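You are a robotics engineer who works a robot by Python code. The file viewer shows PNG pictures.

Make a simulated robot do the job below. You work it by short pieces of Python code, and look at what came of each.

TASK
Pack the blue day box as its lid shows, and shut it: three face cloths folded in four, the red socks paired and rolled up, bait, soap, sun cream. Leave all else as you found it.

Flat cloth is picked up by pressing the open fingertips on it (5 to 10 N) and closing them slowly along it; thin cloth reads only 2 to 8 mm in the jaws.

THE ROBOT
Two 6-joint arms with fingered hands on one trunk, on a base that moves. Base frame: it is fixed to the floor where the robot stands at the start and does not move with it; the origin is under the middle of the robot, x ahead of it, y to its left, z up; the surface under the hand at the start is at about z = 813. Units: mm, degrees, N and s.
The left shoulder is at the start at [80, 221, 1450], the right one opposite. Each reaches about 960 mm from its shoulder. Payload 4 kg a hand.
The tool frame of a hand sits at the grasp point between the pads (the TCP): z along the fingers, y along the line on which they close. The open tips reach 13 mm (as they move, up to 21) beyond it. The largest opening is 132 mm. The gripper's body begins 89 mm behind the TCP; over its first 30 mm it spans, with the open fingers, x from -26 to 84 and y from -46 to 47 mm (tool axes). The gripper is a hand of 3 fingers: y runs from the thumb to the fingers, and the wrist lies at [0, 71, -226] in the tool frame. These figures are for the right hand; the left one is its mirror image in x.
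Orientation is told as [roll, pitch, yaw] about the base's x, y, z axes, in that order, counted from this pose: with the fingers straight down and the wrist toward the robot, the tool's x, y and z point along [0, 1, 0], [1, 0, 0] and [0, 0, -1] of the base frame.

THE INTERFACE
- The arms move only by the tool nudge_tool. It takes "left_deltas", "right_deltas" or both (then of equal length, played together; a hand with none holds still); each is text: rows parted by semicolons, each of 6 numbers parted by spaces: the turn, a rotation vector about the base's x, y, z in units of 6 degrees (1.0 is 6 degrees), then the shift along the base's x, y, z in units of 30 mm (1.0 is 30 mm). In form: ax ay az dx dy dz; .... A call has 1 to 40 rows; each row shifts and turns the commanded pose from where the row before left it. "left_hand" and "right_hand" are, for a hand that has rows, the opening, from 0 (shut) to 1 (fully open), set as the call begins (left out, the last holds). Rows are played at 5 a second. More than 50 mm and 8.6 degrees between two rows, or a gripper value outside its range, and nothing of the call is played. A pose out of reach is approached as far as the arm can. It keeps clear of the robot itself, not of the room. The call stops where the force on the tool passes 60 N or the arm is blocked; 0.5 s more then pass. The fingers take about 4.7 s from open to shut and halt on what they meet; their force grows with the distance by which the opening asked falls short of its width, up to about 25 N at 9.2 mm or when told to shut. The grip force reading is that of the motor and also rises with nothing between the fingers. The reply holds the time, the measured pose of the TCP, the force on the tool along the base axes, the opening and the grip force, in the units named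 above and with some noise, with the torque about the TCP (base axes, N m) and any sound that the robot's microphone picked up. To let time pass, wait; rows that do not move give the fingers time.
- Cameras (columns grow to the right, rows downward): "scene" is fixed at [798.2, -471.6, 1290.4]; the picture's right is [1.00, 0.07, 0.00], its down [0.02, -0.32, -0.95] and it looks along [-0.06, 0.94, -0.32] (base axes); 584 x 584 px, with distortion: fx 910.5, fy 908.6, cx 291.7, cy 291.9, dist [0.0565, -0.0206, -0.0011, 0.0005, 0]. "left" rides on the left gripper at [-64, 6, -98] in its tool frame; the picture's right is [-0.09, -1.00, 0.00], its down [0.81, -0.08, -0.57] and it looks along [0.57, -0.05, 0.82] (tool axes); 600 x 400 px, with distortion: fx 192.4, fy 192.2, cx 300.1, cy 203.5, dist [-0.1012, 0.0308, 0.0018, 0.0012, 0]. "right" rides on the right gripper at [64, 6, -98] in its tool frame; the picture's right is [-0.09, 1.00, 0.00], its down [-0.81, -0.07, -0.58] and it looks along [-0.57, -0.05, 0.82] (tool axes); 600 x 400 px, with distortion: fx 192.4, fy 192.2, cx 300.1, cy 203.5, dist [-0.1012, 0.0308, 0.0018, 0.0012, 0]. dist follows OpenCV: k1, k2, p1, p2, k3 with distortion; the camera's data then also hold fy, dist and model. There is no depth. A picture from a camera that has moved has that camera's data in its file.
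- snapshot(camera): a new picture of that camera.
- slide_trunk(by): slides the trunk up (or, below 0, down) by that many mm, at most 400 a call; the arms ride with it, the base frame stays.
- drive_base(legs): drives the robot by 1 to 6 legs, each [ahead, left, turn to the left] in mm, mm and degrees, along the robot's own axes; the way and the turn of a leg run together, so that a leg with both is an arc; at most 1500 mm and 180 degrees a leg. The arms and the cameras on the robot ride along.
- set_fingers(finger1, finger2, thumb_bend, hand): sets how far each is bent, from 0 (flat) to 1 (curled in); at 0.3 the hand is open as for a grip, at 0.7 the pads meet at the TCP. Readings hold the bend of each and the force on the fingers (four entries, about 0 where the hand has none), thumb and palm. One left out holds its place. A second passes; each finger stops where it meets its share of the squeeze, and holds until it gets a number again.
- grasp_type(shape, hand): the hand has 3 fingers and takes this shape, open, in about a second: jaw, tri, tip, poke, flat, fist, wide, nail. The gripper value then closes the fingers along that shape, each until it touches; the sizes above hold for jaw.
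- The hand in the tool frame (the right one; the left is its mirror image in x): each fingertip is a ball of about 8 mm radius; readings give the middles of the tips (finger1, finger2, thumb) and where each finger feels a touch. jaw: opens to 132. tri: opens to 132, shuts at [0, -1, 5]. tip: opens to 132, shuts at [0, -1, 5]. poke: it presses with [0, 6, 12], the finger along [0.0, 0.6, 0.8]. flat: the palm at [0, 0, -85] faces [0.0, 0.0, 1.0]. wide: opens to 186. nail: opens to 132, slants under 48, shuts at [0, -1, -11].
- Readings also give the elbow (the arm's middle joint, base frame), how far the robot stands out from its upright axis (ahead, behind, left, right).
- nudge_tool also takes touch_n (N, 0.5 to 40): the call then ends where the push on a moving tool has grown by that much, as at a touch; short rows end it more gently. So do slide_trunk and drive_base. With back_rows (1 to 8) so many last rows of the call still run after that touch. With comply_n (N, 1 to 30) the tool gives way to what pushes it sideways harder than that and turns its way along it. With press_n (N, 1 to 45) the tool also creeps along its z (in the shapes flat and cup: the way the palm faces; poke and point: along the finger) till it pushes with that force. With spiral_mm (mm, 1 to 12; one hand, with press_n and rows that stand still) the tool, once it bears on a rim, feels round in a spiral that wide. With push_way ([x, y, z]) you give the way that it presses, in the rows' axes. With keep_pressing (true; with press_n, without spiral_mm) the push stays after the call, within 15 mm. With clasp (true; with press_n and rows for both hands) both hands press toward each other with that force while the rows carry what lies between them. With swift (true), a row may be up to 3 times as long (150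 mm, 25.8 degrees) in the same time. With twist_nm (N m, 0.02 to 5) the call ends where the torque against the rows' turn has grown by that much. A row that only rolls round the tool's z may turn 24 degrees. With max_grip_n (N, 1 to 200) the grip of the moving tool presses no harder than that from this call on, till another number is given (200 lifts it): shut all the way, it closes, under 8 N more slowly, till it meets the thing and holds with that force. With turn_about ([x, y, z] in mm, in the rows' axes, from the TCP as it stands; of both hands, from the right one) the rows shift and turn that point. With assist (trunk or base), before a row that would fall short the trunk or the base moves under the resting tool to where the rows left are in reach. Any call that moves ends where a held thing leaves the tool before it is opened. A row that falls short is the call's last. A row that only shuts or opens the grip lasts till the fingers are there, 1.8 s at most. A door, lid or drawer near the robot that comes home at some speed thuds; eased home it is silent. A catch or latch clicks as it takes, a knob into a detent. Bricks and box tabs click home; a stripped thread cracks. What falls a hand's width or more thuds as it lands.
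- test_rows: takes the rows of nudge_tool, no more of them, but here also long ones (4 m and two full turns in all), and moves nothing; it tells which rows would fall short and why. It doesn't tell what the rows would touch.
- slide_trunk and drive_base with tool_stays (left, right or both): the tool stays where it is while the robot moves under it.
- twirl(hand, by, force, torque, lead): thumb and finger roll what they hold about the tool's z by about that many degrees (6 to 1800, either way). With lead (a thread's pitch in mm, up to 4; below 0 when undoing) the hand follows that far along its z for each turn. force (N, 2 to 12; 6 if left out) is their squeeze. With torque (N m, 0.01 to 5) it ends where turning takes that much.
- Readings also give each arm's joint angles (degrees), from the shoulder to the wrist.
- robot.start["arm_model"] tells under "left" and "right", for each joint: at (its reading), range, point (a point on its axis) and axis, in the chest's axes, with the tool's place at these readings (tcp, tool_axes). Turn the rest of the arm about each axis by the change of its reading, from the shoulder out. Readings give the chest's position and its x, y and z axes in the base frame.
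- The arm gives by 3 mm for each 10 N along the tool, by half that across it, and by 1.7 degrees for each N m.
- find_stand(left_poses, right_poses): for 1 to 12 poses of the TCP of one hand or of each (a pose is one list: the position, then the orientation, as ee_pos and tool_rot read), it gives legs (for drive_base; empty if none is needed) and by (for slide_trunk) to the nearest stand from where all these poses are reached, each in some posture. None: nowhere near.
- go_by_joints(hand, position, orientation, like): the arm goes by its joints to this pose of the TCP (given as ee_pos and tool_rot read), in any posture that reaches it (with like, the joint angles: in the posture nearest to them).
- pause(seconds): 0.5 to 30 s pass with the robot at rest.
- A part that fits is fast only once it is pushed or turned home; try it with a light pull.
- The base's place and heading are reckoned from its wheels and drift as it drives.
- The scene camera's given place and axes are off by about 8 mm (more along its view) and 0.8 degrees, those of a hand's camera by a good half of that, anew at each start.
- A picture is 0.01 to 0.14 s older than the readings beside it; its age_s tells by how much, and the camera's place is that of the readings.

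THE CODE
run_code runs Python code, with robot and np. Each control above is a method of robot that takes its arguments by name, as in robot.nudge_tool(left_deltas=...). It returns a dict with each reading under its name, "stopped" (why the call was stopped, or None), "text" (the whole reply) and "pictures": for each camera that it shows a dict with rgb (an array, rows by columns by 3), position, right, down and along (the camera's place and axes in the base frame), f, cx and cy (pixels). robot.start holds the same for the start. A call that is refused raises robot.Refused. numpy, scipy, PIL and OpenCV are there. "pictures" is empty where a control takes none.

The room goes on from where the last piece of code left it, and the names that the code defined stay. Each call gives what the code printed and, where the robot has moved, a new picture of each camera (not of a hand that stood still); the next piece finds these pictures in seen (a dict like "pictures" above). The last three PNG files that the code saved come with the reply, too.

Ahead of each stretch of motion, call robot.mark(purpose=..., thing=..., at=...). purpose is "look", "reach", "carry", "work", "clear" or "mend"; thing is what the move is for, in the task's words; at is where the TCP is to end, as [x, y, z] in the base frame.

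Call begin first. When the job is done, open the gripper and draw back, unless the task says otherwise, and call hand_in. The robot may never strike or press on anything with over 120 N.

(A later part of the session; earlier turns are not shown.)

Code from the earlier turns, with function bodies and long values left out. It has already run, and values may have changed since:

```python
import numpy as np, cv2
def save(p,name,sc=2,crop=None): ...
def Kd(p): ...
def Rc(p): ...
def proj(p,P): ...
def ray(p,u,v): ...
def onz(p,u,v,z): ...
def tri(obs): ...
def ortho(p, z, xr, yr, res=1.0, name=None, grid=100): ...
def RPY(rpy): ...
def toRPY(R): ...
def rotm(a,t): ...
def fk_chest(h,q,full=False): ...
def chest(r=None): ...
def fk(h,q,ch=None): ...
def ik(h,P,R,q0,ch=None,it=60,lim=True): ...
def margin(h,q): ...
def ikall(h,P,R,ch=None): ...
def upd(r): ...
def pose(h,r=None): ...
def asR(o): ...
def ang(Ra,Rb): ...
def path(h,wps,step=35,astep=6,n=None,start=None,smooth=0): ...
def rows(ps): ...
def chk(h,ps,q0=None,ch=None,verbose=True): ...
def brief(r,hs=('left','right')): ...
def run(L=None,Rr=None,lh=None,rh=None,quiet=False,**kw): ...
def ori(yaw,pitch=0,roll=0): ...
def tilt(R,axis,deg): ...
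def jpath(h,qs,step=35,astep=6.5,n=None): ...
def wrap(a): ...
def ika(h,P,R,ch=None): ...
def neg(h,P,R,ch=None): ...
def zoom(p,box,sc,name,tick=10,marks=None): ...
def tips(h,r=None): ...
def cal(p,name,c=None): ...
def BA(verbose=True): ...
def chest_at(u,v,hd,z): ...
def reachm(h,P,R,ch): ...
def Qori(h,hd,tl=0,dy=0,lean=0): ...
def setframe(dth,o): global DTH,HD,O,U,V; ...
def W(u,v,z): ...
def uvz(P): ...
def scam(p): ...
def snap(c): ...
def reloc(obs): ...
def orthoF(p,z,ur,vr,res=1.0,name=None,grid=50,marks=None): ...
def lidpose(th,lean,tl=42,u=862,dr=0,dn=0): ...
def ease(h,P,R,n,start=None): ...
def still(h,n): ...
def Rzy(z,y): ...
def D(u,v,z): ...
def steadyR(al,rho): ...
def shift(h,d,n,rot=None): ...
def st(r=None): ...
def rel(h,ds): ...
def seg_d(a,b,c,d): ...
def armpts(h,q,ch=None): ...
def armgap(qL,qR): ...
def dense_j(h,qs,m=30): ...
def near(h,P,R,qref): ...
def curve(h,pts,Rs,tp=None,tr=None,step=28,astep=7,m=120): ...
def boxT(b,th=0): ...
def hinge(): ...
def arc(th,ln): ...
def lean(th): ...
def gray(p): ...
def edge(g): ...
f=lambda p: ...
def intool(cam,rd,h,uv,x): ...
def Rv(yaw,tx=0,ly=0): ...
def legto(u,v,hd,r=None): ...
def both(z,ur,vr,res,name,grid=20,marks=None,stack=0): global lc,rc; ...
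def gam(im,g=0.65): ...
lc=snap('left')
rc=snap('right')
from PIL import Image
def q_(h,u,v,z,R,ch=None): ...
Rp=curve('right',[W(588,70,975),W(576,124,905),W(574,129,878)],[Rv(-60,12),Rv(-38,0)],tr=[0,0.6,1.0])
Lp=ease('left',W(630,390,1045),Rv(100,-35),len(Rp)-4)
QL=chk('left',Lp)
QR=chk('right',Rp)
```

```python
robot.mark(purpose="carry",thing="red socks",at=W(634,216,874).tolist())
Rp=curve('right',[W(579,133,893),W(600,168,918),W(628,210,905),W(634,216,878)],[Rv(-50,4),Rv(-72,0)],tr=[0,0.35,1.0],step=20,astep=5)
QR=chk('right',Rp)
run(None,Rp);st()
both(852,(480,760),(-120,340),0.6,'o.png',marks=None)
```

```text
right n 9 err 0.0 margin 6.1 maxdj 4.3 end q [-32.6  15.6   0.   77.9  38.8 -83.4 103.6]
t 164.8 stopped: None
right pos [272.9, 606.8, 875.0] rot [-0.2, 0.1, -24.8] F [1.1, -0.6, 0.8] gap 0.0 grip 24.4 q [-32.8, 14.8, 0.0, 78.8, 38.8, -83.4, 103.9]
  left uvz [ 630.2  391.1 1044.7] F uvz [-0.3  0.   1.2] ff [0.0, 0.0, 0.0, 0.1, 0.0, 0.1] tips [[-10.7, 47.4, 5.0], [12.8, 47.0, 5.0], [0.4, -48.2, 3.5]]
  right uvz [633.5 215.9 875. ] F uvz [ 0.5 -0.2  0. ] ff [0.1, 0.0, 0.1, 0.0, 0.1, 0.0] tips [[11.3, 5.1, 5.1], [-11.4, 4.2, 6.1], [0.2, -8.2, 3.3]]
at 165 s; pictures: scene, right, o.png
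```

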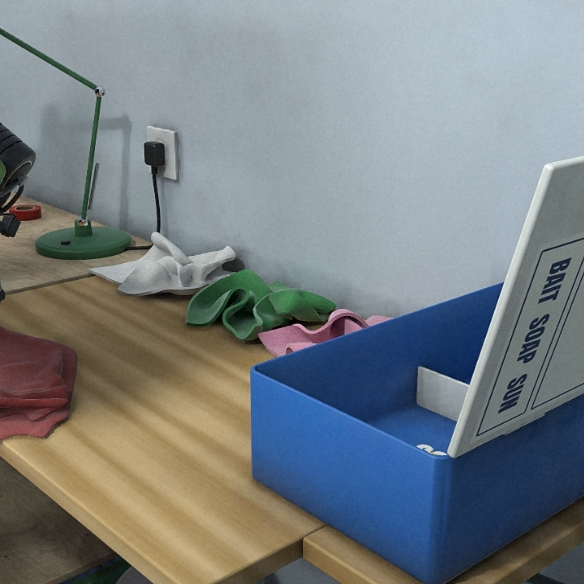

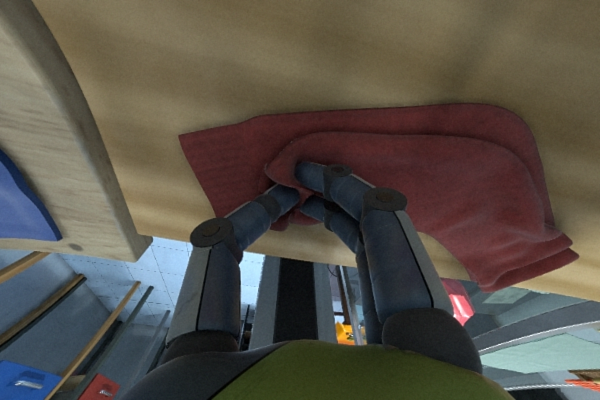

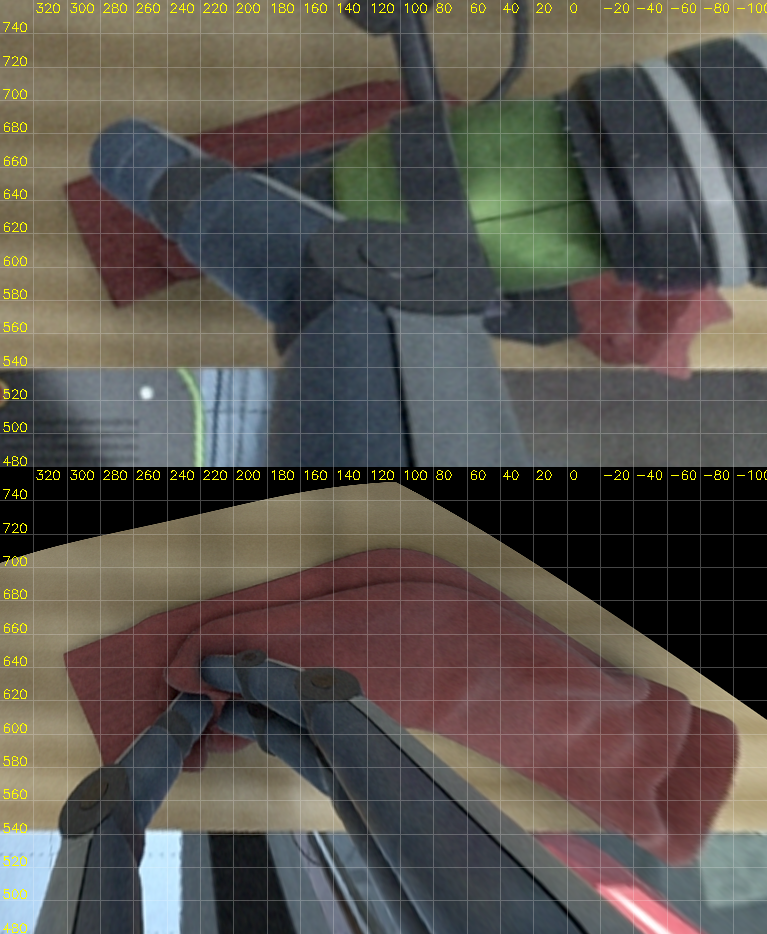

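```python
run(None,rel('right',[(7,4,2),(13,7,0)]),quiet=True)
run(None,still('right',4),rh=0.25,quiet=True)
robot.mark(purpose="reach",thing="red socks",at=W(585,-50,930).tolist())
Rp=curve('right',[W(646,221,905),W(635,150,945),W(600,20,955),W(585,-50,940)],[Rv(-85,5),Rv(-127,10)],tr=[0,0.3,1.0],step=32,astep=6)
QR=chk('right',Rp)
print([round(margin('right',q)) for q in QR])
```

```text
right n 11 err 0.0 margin 22.9 maxdj 8.3 end q [ -6.  -17.7   0.  124.1  23.4 -72.5 129.2]
[32, 32, 31, 30, 30, 31, 32, 31, 27, 25, 23, 23]
at 167 s; pictures: scene, right
```

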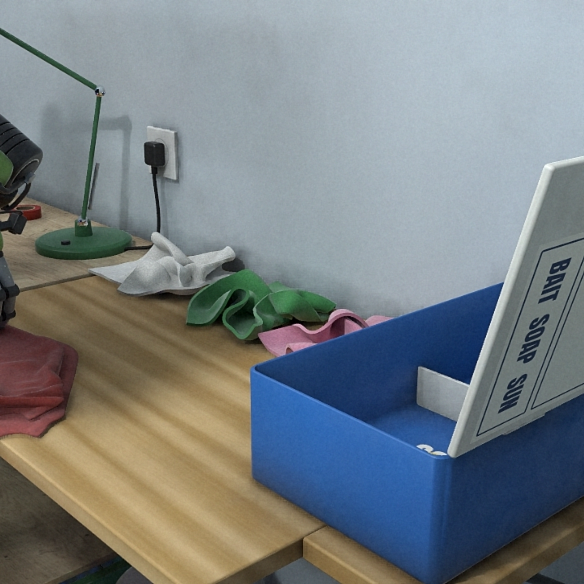

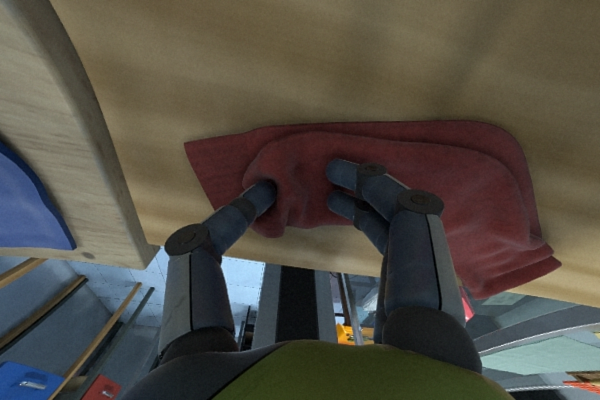

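```python
run(None,Rp,rh=0.36);st()
both(852,(480,760),(-140,320),0.5,'o.png',marks=None)
sc=snap('scene');zoom(sc,(0,300,140,460),6,'z1.png')
```

```text
t 170.0 stopped: None
right pos [435.2, 390.0, 940.1] rot [10.0, -0.1, -79.9] F [-0.2, 0.9, 0.7] gap 47.5 grip 0.0 q [-6.0, -18.3, 0.0, 124.7, 23.3, -72.4, 129.3]
  left uvz [ 629.7  390.6 1045.3] F uvz [-0.8 -0.   1.4] ff [0.0, 0.1, 0.0, 0.0, 0.1, 0.1] tips [[-10.7, 47.4, 5.0], [12.8, 47.0, 5.0], [0.4, -48.2, 3.5]]
  right uvz [584.6 -50.4 940.1] F uvz [ 0.7  1.7 -0.1] ff [0.1, 0.0, 0.0, 0.0, 0.1, 0.0] tips [[11.3, 30.9, 4.8], [-11.9, 32.7, 4.9], [-0.2, -33.0, 4.5]]
at 170 s; pictures: scene, right, o.png, z1.png
```

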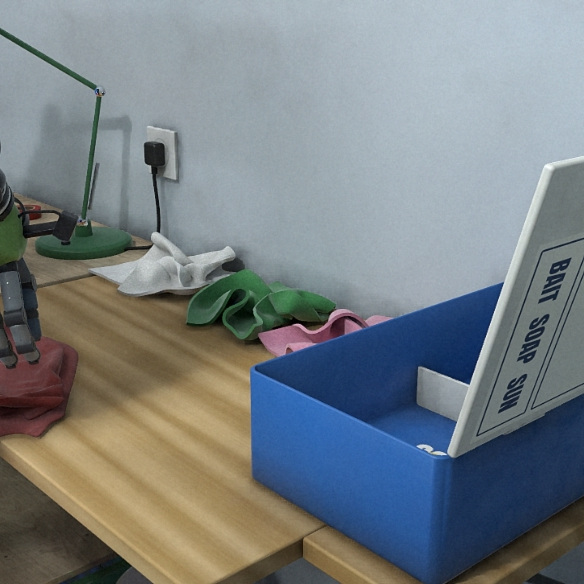

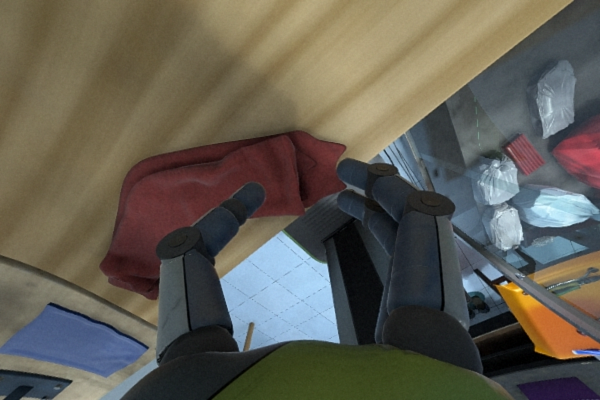

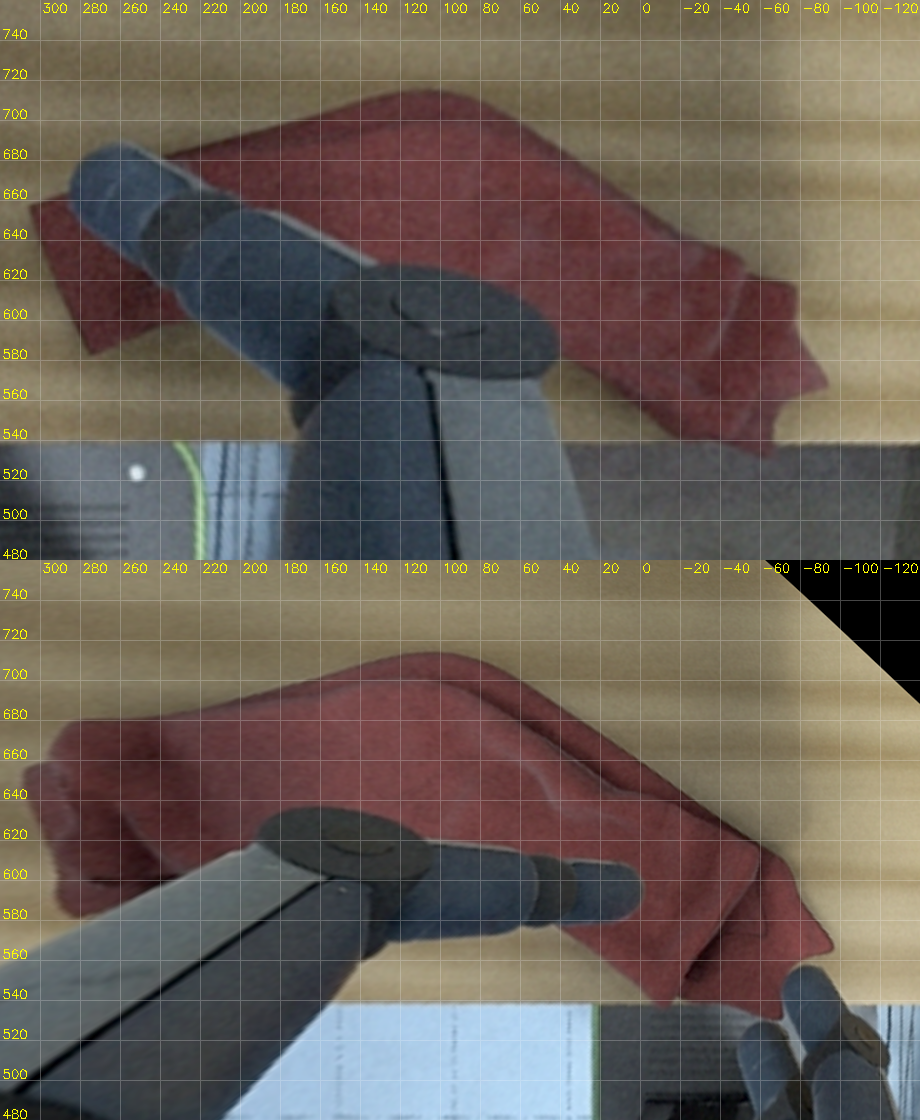

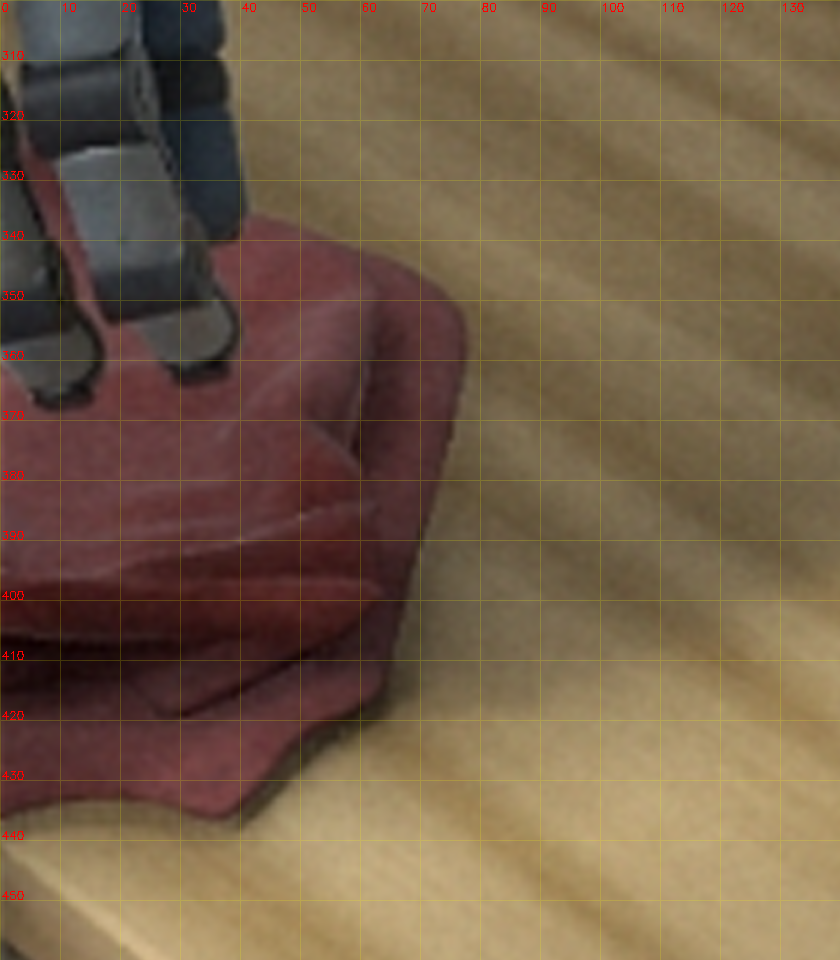

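```python
def dirv(hd): return np.array([np.cos(np.radians(hd)),np.sin(np.radians(hd))])
toe=np.array([555,-78.]);dF=dirv(54);heel=np.array([678,97.]);dL=dirv(107)
def sp(s_): return toe+dF*s_ if s_<214 else heel+dL*(s_-214)
for s_,hd in((52,54),(110,54),(160,54),(214,54),(214,107),(280,107),(380,107)):
    p=sp(s_);print(s_,hd,p)
    for h,yw,sg in(('right',hd-180,1),('left',hd,-1)):
        print('   ',h,[(ly,(q_(h,p[0],p[1],875,Rv(yw,0,sg*ly)) or (0,None))[1]) for ly in(-55,-40,-20,0,20,30,40,55)])
```

```text
52 54 [585.6 -35.9]
    right [(-55, 31), (-40, 41), (-20, 38), (0, 37), (20, 31), (30, 25), (40, 20), (55, 14)]
    left [(-55, 29), (-40, 27), (-20, 26), (0, 25), (20, 23), (30, 20), (40, 17), (55, None)]
110 54 [619.7  11. ]
    right [(-55, 44), (-40, 49), (-20, 42), (0, 38), (20, 27), (30, 24), (40, 21), (55, 18)]
    left [(-55, 27), (-40, 25), (-20, 23), (0, 21), (20, 17), (30, 15), (40, 12), (55, None)]
160 54 [649.   51.4]
    right [(-55, 53), (-40, 53), (-20, 46), (0, 33), (20, 23), (30, 21), (40, 18), (55, 15)]
    left [(-55, 27), (-40, 24), (-20, 21), (0, 17), (20, 13), (30, 11), (40, 8), (55, None)]
214 54 [678.  97.]
    right [(-55, 53), (-40, 57), (-20, 49), (0, 29), (20, 20), (30, 18), (40, 16), (55, None)]
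    left [(-55, 27), (-40, 23), (-20, 19), (0, 14), (20, 9), (30, 7), (40, None), (55, None)]
214 107 [678.  97.]
    right [(-55, 8), (-40, 14), (-20, 19), (0, 22), (20, 24), (30, 24), (40, 24), (55, 26)]
    left [(-55, None), (-40, 30), (-20, 36), (0, 44), (20, 51), (30, 52), (40, 50), (55, 42)]
280 107 [658.7 160.1]
    right [(-55, 14), (-40, 21), (-20, 26), (0, 28), (20, 27), (30, 27), (40, 27), (55, 28)]
    left [(-55, 24), (-40, 25), (-20, 31), (0, 39), (20, 44), (30, 43), (40, 40), (55, 32)]
380 107 [629.5 255.7]
    right [(-55, 24), (-40, 32), (-20, 37), (0, 36), (20, 34), (30, 33), (40, 34), (55, None)]
    left [(-55, 18), (-40, 21), (-20, 26), (0, 31), (20, 30), (30, 28), (40, 24), (55, 17)]
at 170 s; pictures: none, as the robot has not moved
```

```python
robot.mark(purpose="work",thing="red socks",at=W(586,-37,868).tolist())
run(None,ease('right',W(586,-37,872),Rv(-126),5),quiet=True);st()
run(None,still('right',5),press_n=8,quiet=True);st()
r=snap('right');Image.fromarray(gam(r['rgb']) if callable(gam) else r['rgb']).resize((1200,800),Image.LANCZOS).save('r.png')
print(np.array([uvz(t) for t in tips('right')]))
```

```text
left uvz [ 630.   390.6 1045.1] F uvz [-0.8  0.1  1.4] ff [0.0, 0.0, 0.0, 0.0, 0.1, 0.0] tips [[-10.7, 47.4, 5.0], [12.8, 47.0, 5.0], [0.4, -48.2, 3.5]]
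  right uvz [585.5 -36.4 871.9] F uvz [ 0.4 -0.1 -0.8] ff [0.0, 0.0, 0.1, 0.1, 0.1, 0.0] tips [[11.3, 30.9, 4.8], [-11.9, 32.7, 4.9], [-0.2, -33.0, 4.5]]
  left uvz [ 629.3  390.7 1045.3] F uvz [-0.8  0.2  1.2] ff [0.0, 0.0, 0.0, 0.1, 0.0, 0.1] tips [[-10.7, 47.4, 5.0], [12.8, 47.0, 5.0], [0.4, -48.2, 3.5]]
  right uvz [586.2 -35.9 866.7] F uvz [-0.3 -1.1  8.3] ff [0.1, 0.0, 0.0, 0.0, 0.0, 0.0] tips [[11.6, 31.7, 4.9], [-11.9, 32.7, 4.9], [0.1, -31.8, 4.4]]
[[577.  -68.3 861.6]
 [557.4 -55.3 861.5]
 [605.  -10.1 862.6]]
at 173 s; pictures: scene, right, r.png
```

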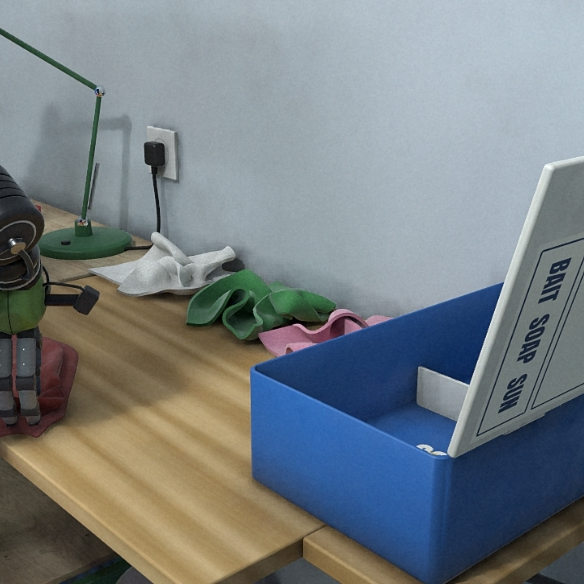

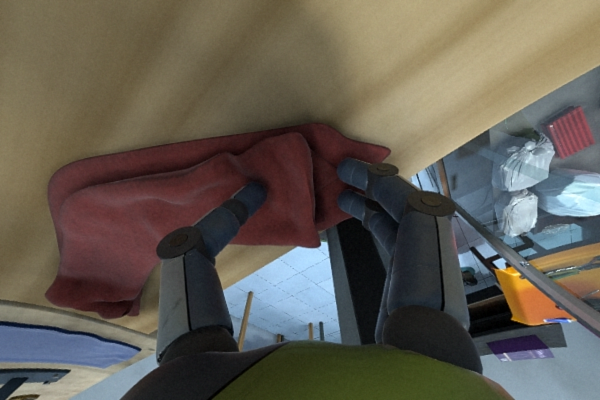

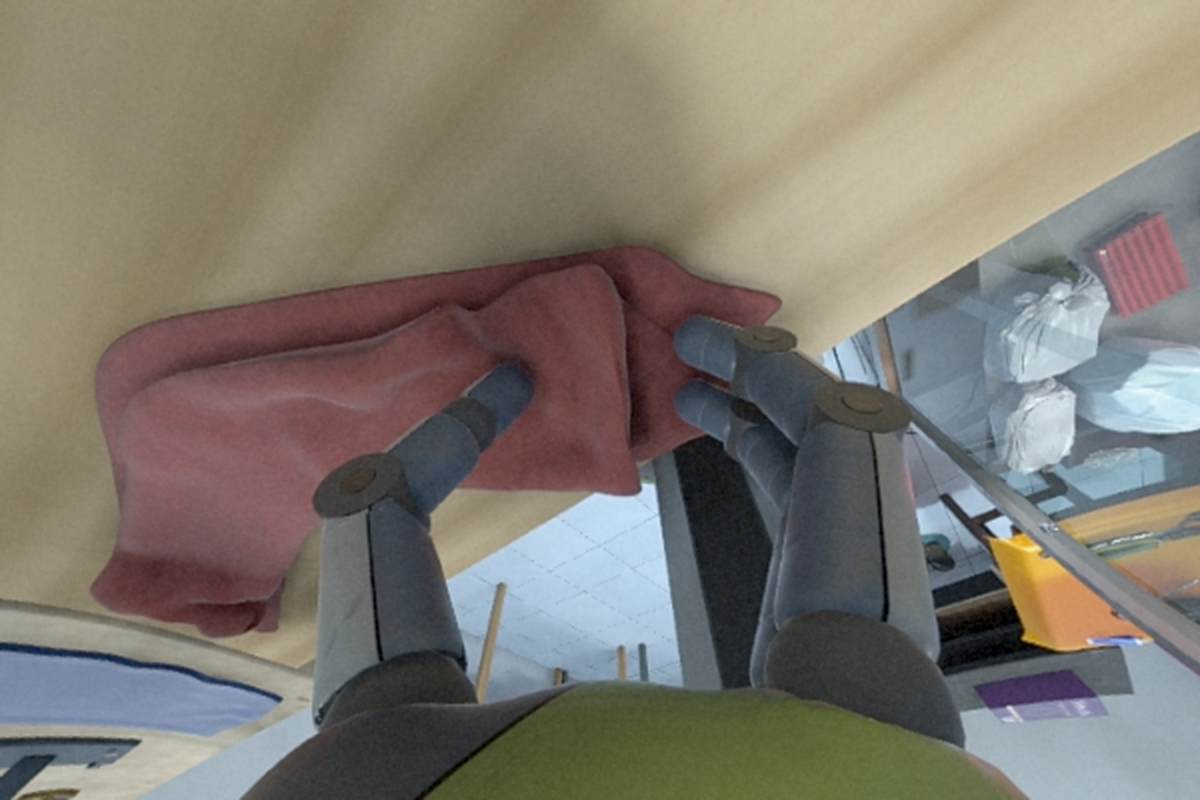

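```python
d=np.r_[dF,0]
run(None,rel('right',[tuple(d*x) for x in (1,3.5,6,9,12,15,18,20,21,21)]),rh=0,press_n=8);st()
r=snap('right');Image.fromarray(gam(r['rgb'])).resize((1200,800),Image.LANCZOS).save('r.png')
print(np.array([uvz(t) for t in tips('right')]))
```

```text
t 176.1 stopped: None
right pos [421.5, 420.8, 867.3] rot [0.2, 0.4, -78.7] F [0.5, -0.3, 8.1] gap 0.5 grip 25.3 q [-6.2, -12.2, 0.0, 108.0, 30.8, -69.0, 127.8]
  left uvz [ 629.2  390.5 1045.4] F uvz [-0.8  0.2  1.2] ff [0.0, 0.0, 0.1, 0.0, 0.0, 0.0] tips [[-10.7, 47.4, 5.0], [12.8, 47.0, 5.0], [0.4, -48.2, 3.5]]
  right uvz [597.9 -19.5 867.3] F uvz [0.3 0.4 7.3] ff [0.0, 0.0, 0.0, 0.1, 0.0, 0.0] tips [[12.0, 5.0, 6.0], [-12.2, 5.9, 5.9], [0.3, -13.8, 3.7]]
[[604.7 -30.5 861.3]
 [584.6 -17.1 861.3]
 [606.3  -8.5 863.7]]
at 177 s; pictures: scene, right, r.png
```

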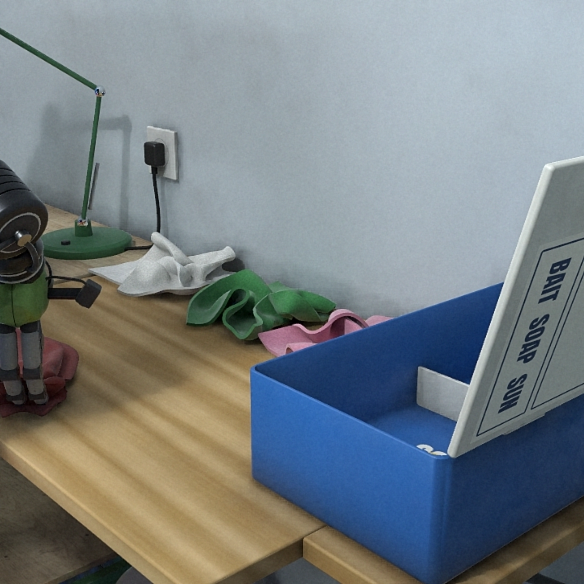

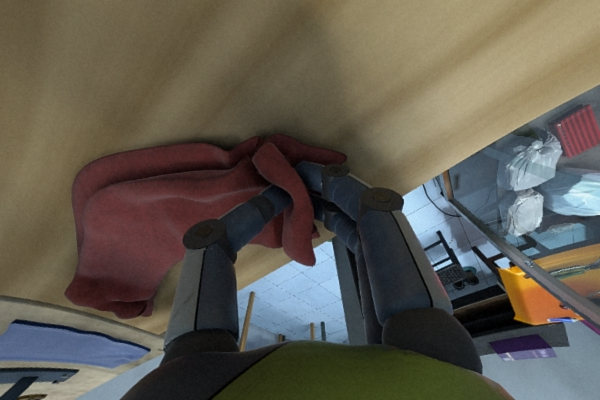

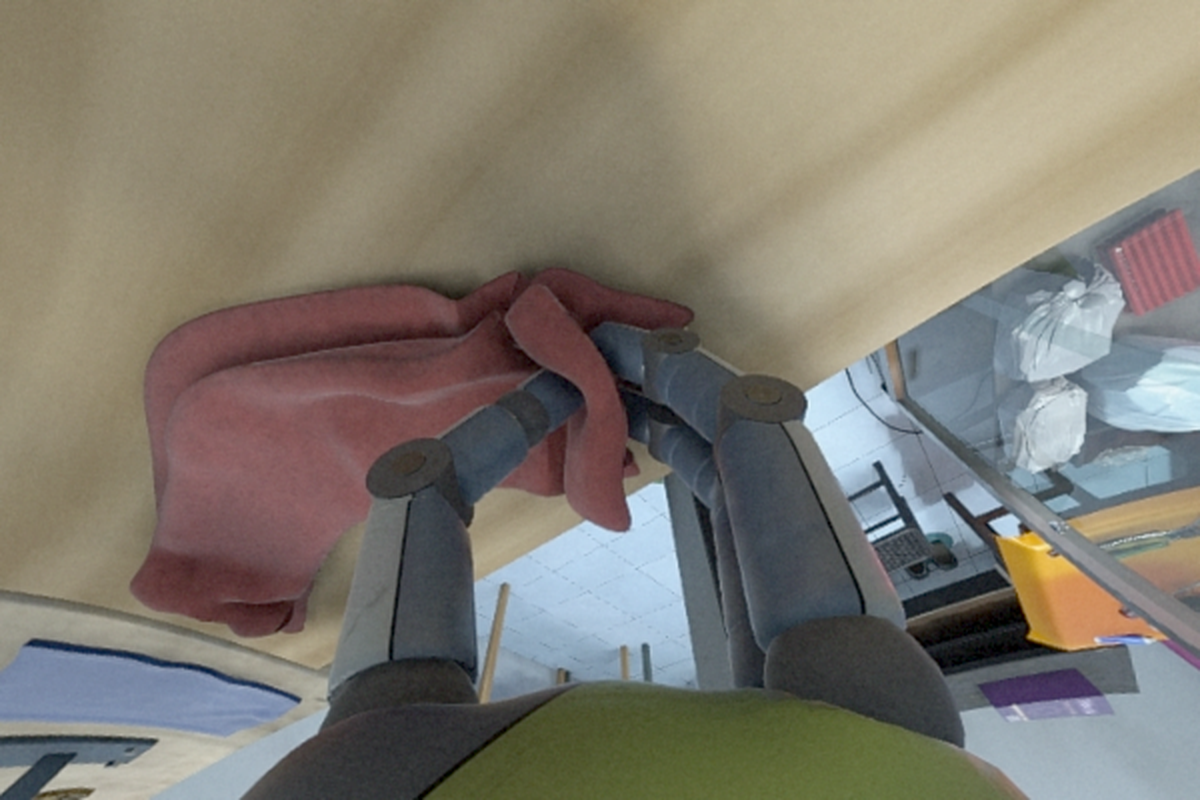

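```python
def SP(s_,z,off=0):
    p=sp(s_);return W(p[0],p[1],z)
robot.mark(purpose="work",thing="red socks",at=SP(138,888).tolist())
Rp=curve('right',[SP(80,890),SP(105,908),SP(128,903),SP(138,888)],[Rv(-126,0,50)],step=14,astep=5.5)
chk('right',Rp)
run(None,Rp);st()
r=snap('right');Image.fromarray(gam(r['rgb'])).resize((1200,800),Image.LANCZOS).save('r.png')
sc=snap('scene');zoom(sc,(0,300,140,460),6,'z1.png')
l=snap('left');zoom(l,(340,150,600,330),4,'z2.png')
```

```text
right n 10 err 0.0 margin 17.8 maxdj 9.5 end q [-28.2  23.3   0.   63.7  -4.3 -96.2 154.2]
t 179.1 stopped: None
right pos [407.8, 485.5, 884.8] rot [-0.3, -50.4, -78.7] F [3.2, 3.4, 2.9] gap 1.5 grip 24.0 q [-28.4, 22.6, 0.0, 64.6, -4.3, -96.5, 154.5]
  left uvz [ 629.8  391.2 1045.1] F uvz [-0.9  0.1  1.1] ff [0.0, 0.1, 0.1, 0.1, 0.0, 0.0] tips [[-10.7, 47.4, 5.0], [12.8, 47.0, 5.0], [0.4, -48.2, 3.5]]
  right uvz [636.1  34.5 884.8] F uvz [4.8 0.9 2.1] ff [0.0, 0.1, 0.0, 0.0, 0.0, 0.1] tips [[12.0, 5.0, 6.0], [-11.9, 4.2, 4.8], [0.7, -11.3, 1.9]]
at 179 s; pictures: scene, right, r.png, z1.png, z2.png
```

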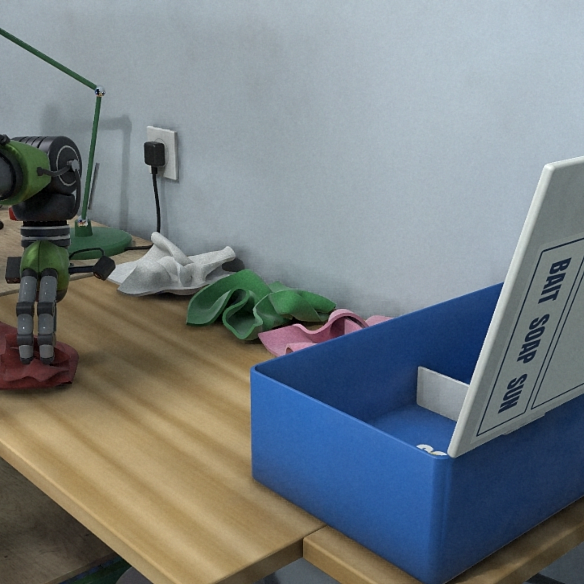

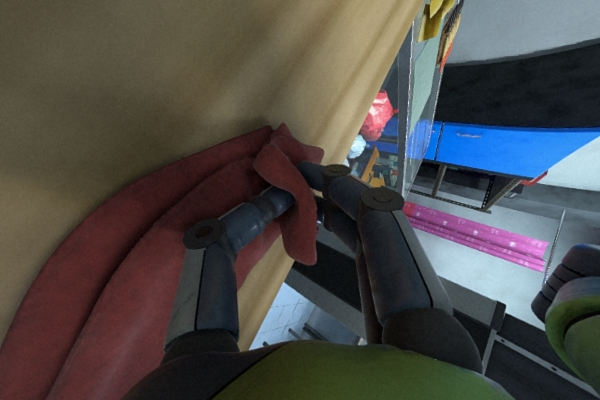

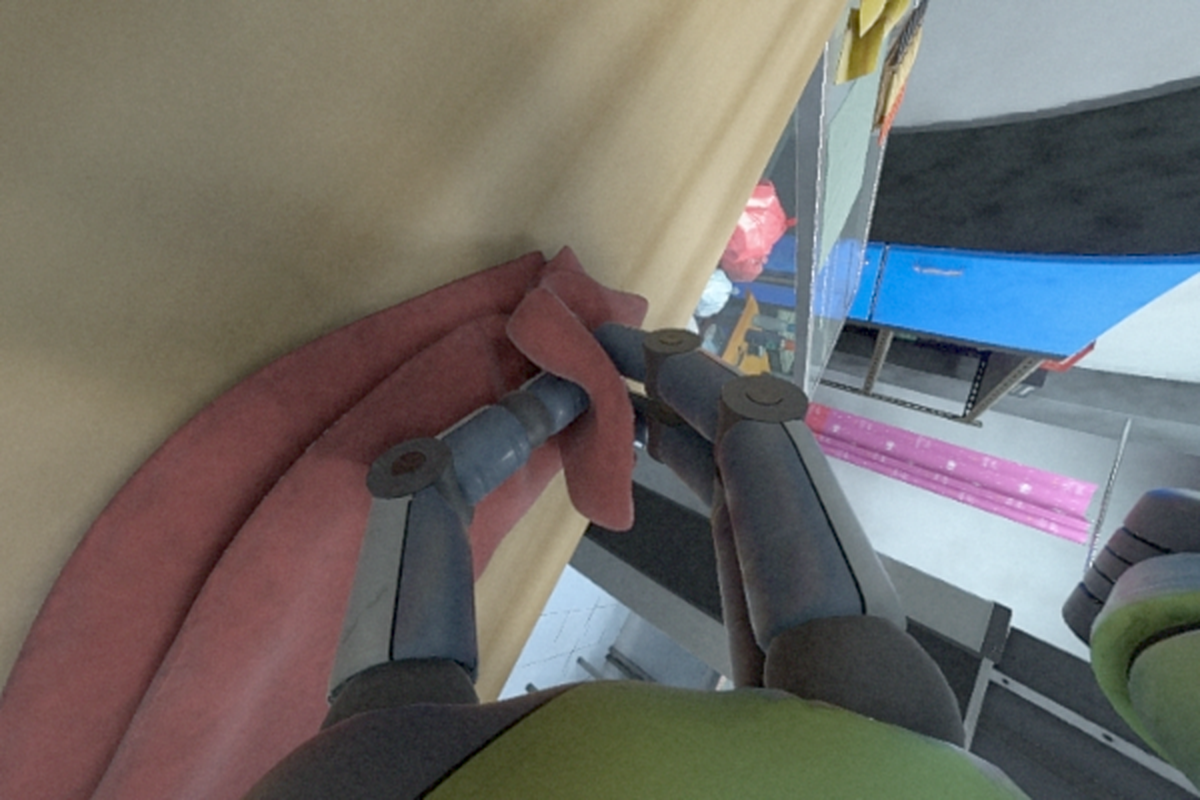

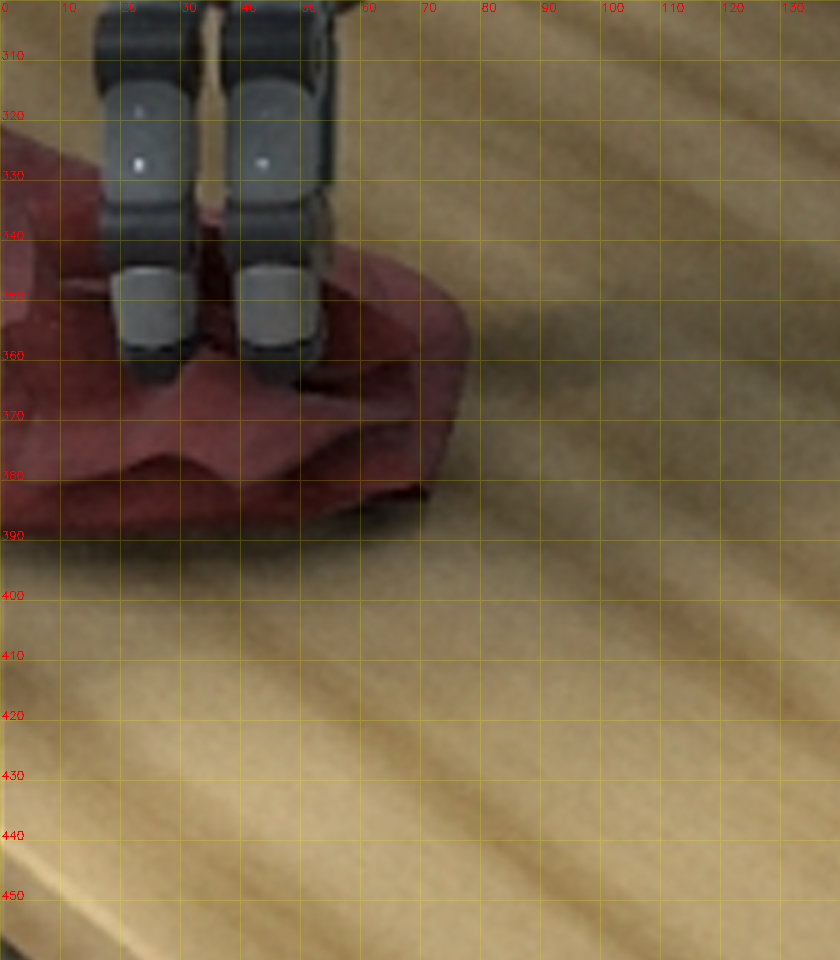

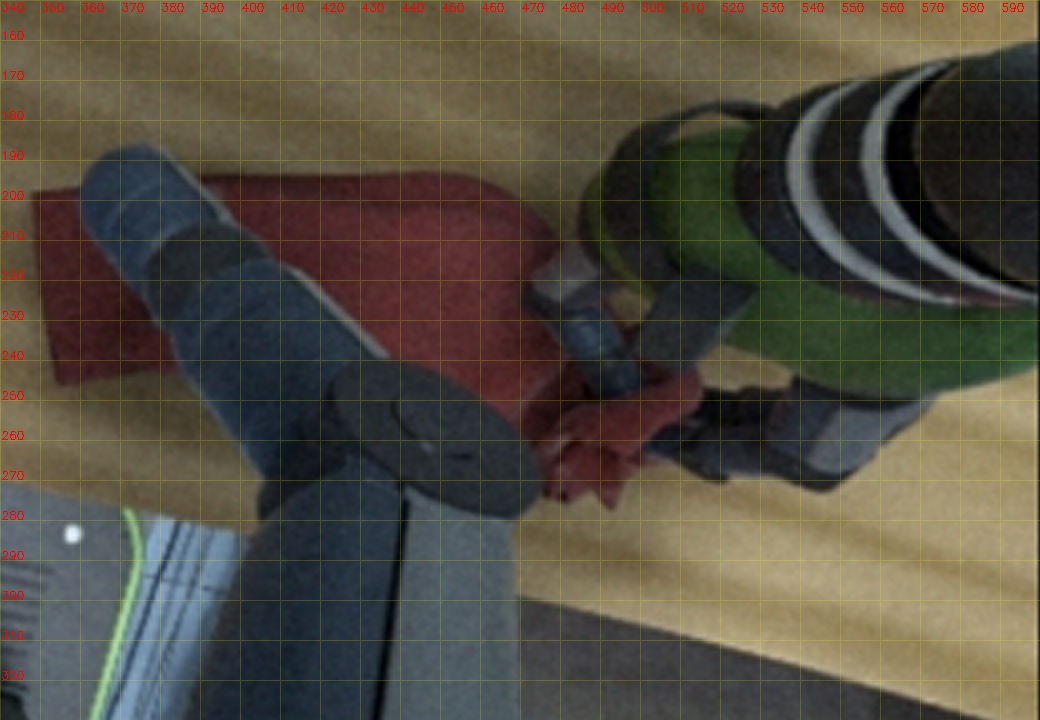

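```python
run(None,path('right',[(SP(143,878),Rv(-126,0,52))],n=2),quiet=True)
run(None,path('right',[(SP(143,879),Rv(-126,0,52)),(SP(147,884),Rv(-126,0,52))],n=4),rh=0.2,quiet=True)
Rp=curve('right',[SP(160,905),SP(150,930),SP(128,932)],[Rv(-126,0,45),Rv(-126,0,-10)],tr=[0,0.3,1],step=16,astep=7)
run(None,Rp,rh=0.42);st()
def look(z=856,ur=(520,760),vr=(-80,320)):
    global rc,lc,sc
    rc=snap('right');Image.fromarray(gam(rc['rgb'][60:340,60:480])).resize((1260,840),Image.LANCZOS).save('r.png')
    sc=snap('scene');zoom(sc,(0,290,140,430),6,'z1.png')
    both(z,ur,vr,0.5,'o.png')
look()
```

```text
t 184.5 stopped: None
right pos [410.7, 474.9, 931.7] rot [0.2, 10.0, -78.6] F [0.3, 0.1, 0.0] gap 55.5 grip 0.0 q [-8.6, -9.9, 0.0, 114.1, 35.8, -68.6, 132.0]
  left uvz [ 629.9  390.6 1045.1] F uvz [-0.4  0.   0.8] ff [0.0, 0.0, 0.1, 0.1, 0.0, 0.0] tips [[-10.7, 47.4, 5.0], [12.8, 47.0, 5.0], [0.4, -48.2, 3.5]]
  right uvz [630.3  25.2 931.7] F uvz [ 0.5  0.8 -0.8] ff [0.0, 0.1, 0.1, 0.0, 0.0, 0.0] tips [[12.5, 34.6, 4.6], [-11.8, 35.4, 5.3], [-0.1, -37.4, 4.2]]
at 185 s; pictures: scene, right, r.png, z1.png, o.png
```

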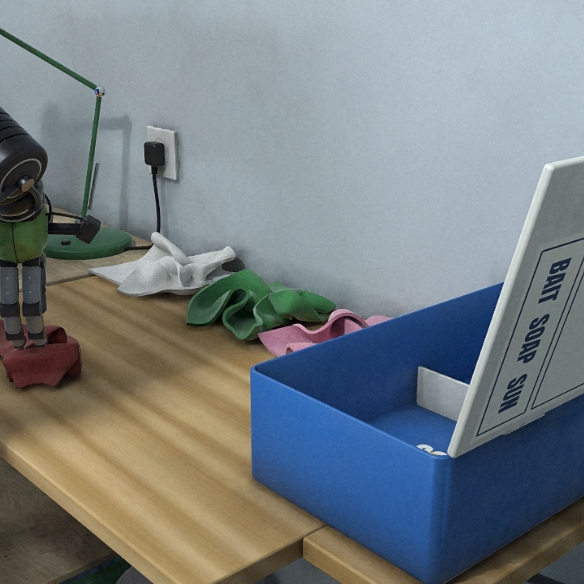

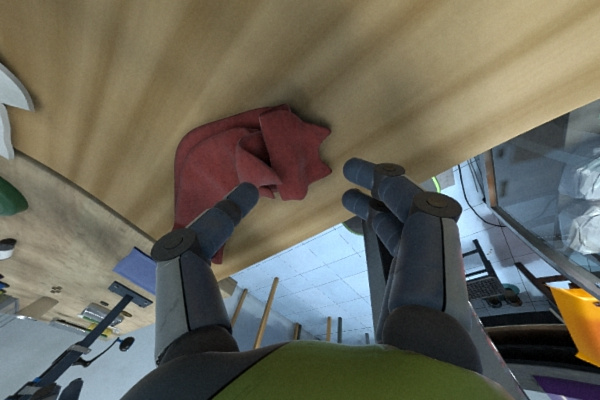

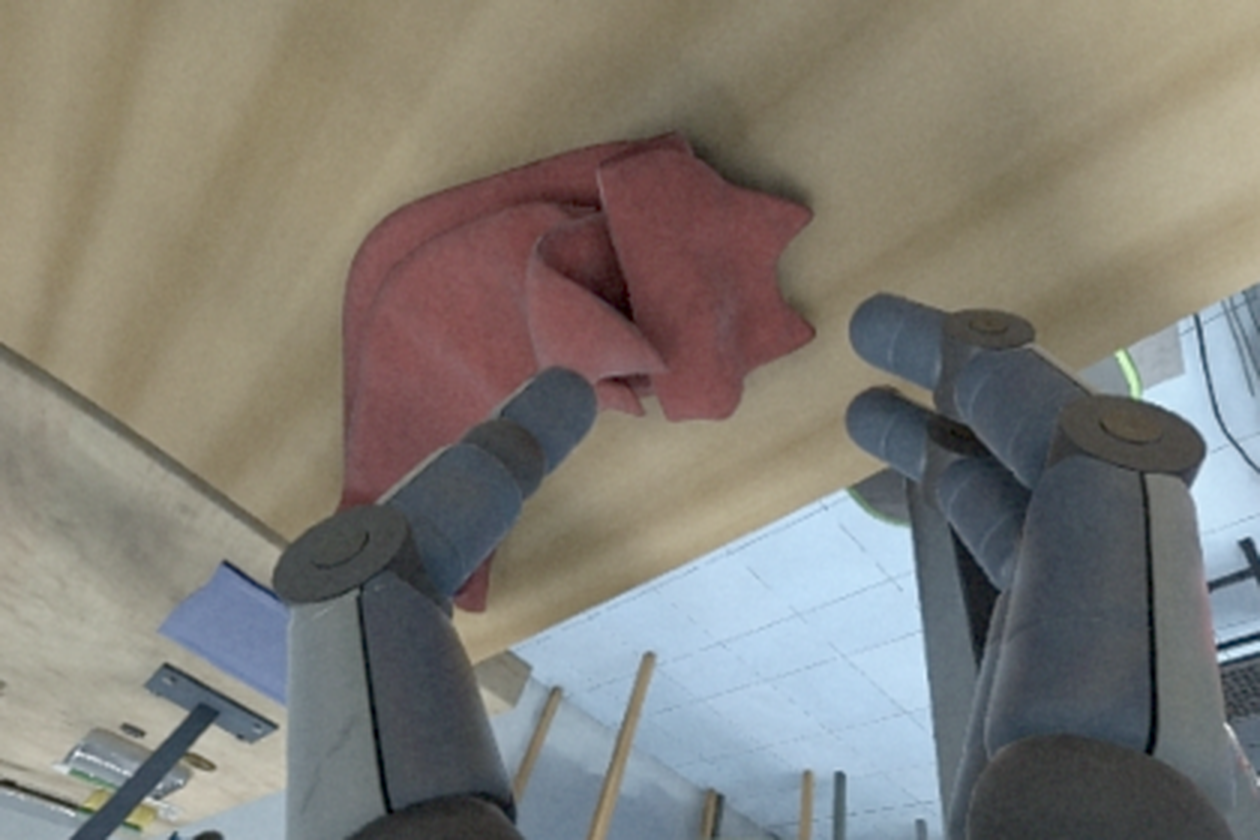

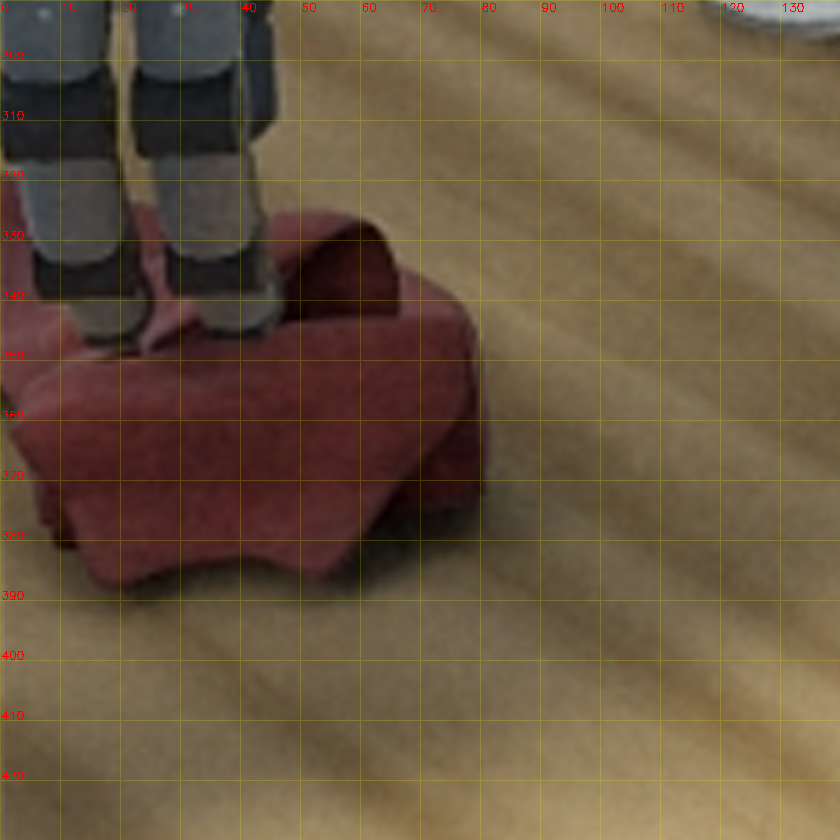

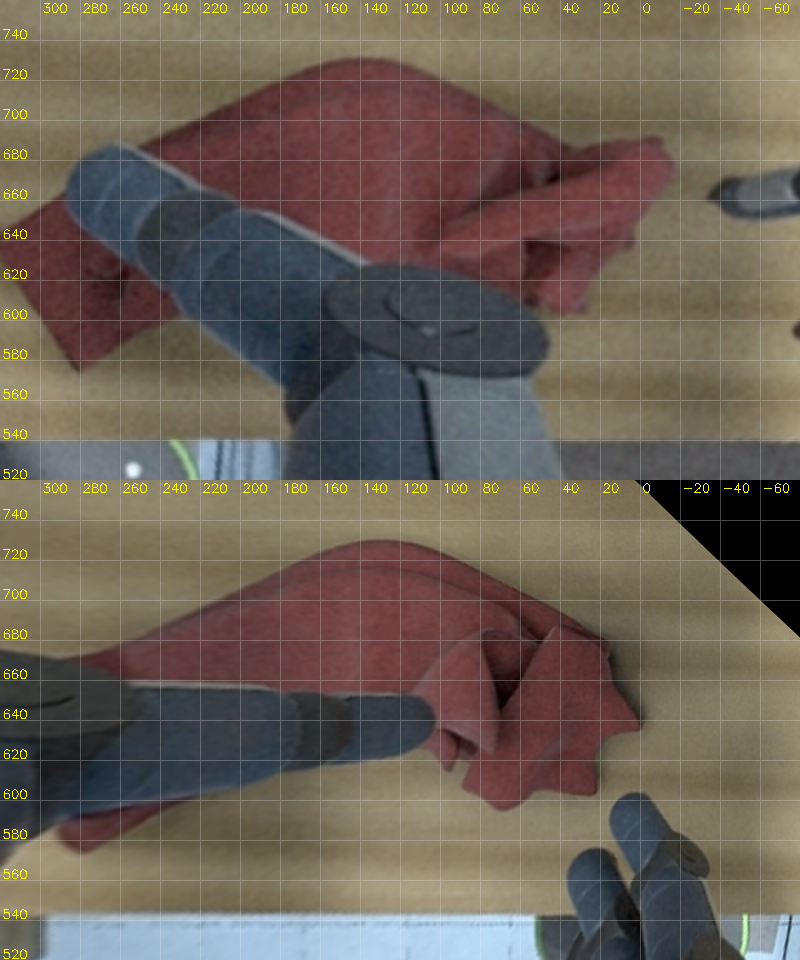

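```python
def T2(a,b): 
    o=tri([(sc,a),(rc,b)]);return o
def R3(x,y): return (60+x/3,60+y/3)
for nm,a,b in(('tipN',(18,388),R3(812,335)),('tipF',(53,386),R3(810,213)),('topF',(77,343),R3(600,170)),('rearF',(80,372),R3(685,135)),('topN',(2,362),R3(668,418)),('pleat',(58,327),R3(535,260))):
    try: print(nm,T2(a,b))
    except Exception as e: print(e);break
```

```text
not enough values to unpack (expected 3, got 2)
at 185 s; pictures: none, as the robot has not moved
```

```python
def T2(a,b,ca=None,cb=None):
    X,e=tri([(ca or sc,*a),(cb or rc,*b)]);return uvz(X),e
for nm,a,b in(('tipN',(18,388),R3(812,335)),('tipF',(53,386),R3(810,213)),('topF',(77,343),R3(600,170)),('rearF',(80,372),R3(685,135)),('topN',(2,362),R3(668,418)),('pleat',(58,327),R3(535,260))):
    print(nm,T2(a,b))
print(uvz(sc['position']),uvz(rc['position']))
```

```text
tipN (array([603.7,  23.3, 854.8]), [0.9, 0.9])
tipF (array([636.1,   0.2, 855. ]), [0.2, 0.2])
topF (array([684. ,  27.5, 887.7]), [1.0, 1.0])
rearF (array([677.4,  13.8, 856.1]), [1.3, 1.3])
topN (array([612.1,  79.8, 867.3]), [1.0, 1.0])
pleat (array([676.8,  52.2, 902.7]), [1.9, 1.9])
[ 195.9 -904.8 1294.6] [ 669.1  -33.7 1032. ]
at 185 s; pictures: none, as the robot has not moved
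```

```python
def L_(O,hd):
    d=dirv(hd);O=np.array(O,float)
    return (lambda s_,z,o=0: W(*(O+d*s_+o*np.array([-d[1],d[0]])),z)),(lambda ly: Rv(hd-180,0,ly))
Pq,Rq=L_((639,33),62)
robot.mark(purpose="work",thing="red socks",at=Pq(12,866).tolist())
# open 0.34: ball centres +-31; lean -30
Rp=curve('right',[Pq(6,905),Pq(13,881)],[Rq(-30)],step=14,astep=6)
chk('right',Rp)
run(None,Rp,rh=0.34,quiet=True);st()
print(np.array([uvz(t) for t in tips('right')]))
look()
```

```text
right n 5 err 0.0 margin 33.7 maxdj 7.6 end q [ -0.2 -10.    0.   97.2  68.8 -62.5  97.7]
  left uvz [ 630.   390.6 1045.2] F uvz [-0.4 -0.1  1.2] ff [0.1, 0.1, 0.0, 0.1, 0.0, 0.1] tips [[-10.7, 47.4, 5.0], [12.8, 47.0, 5.0], [0.4, -48.2, 3.5]]
  right uvz [645.3  44.4 881.3] F uvz [-2.1 -0.1 -1.8] ff [0.0, 0.0, 0.1, 0.0, 0.1, 0.1] tips [[11.9, 30.2, 5.9], [-12.9, 28.9, 4.7], [0.2, -32.2, 4.5]]
[[644.8  18.5 860.9]
 [623.2  30.7 862.7]
 [659.8  70.8 893.7]]
at 186 s; pictures: scene, right, r.png, z1.png, o.png
```

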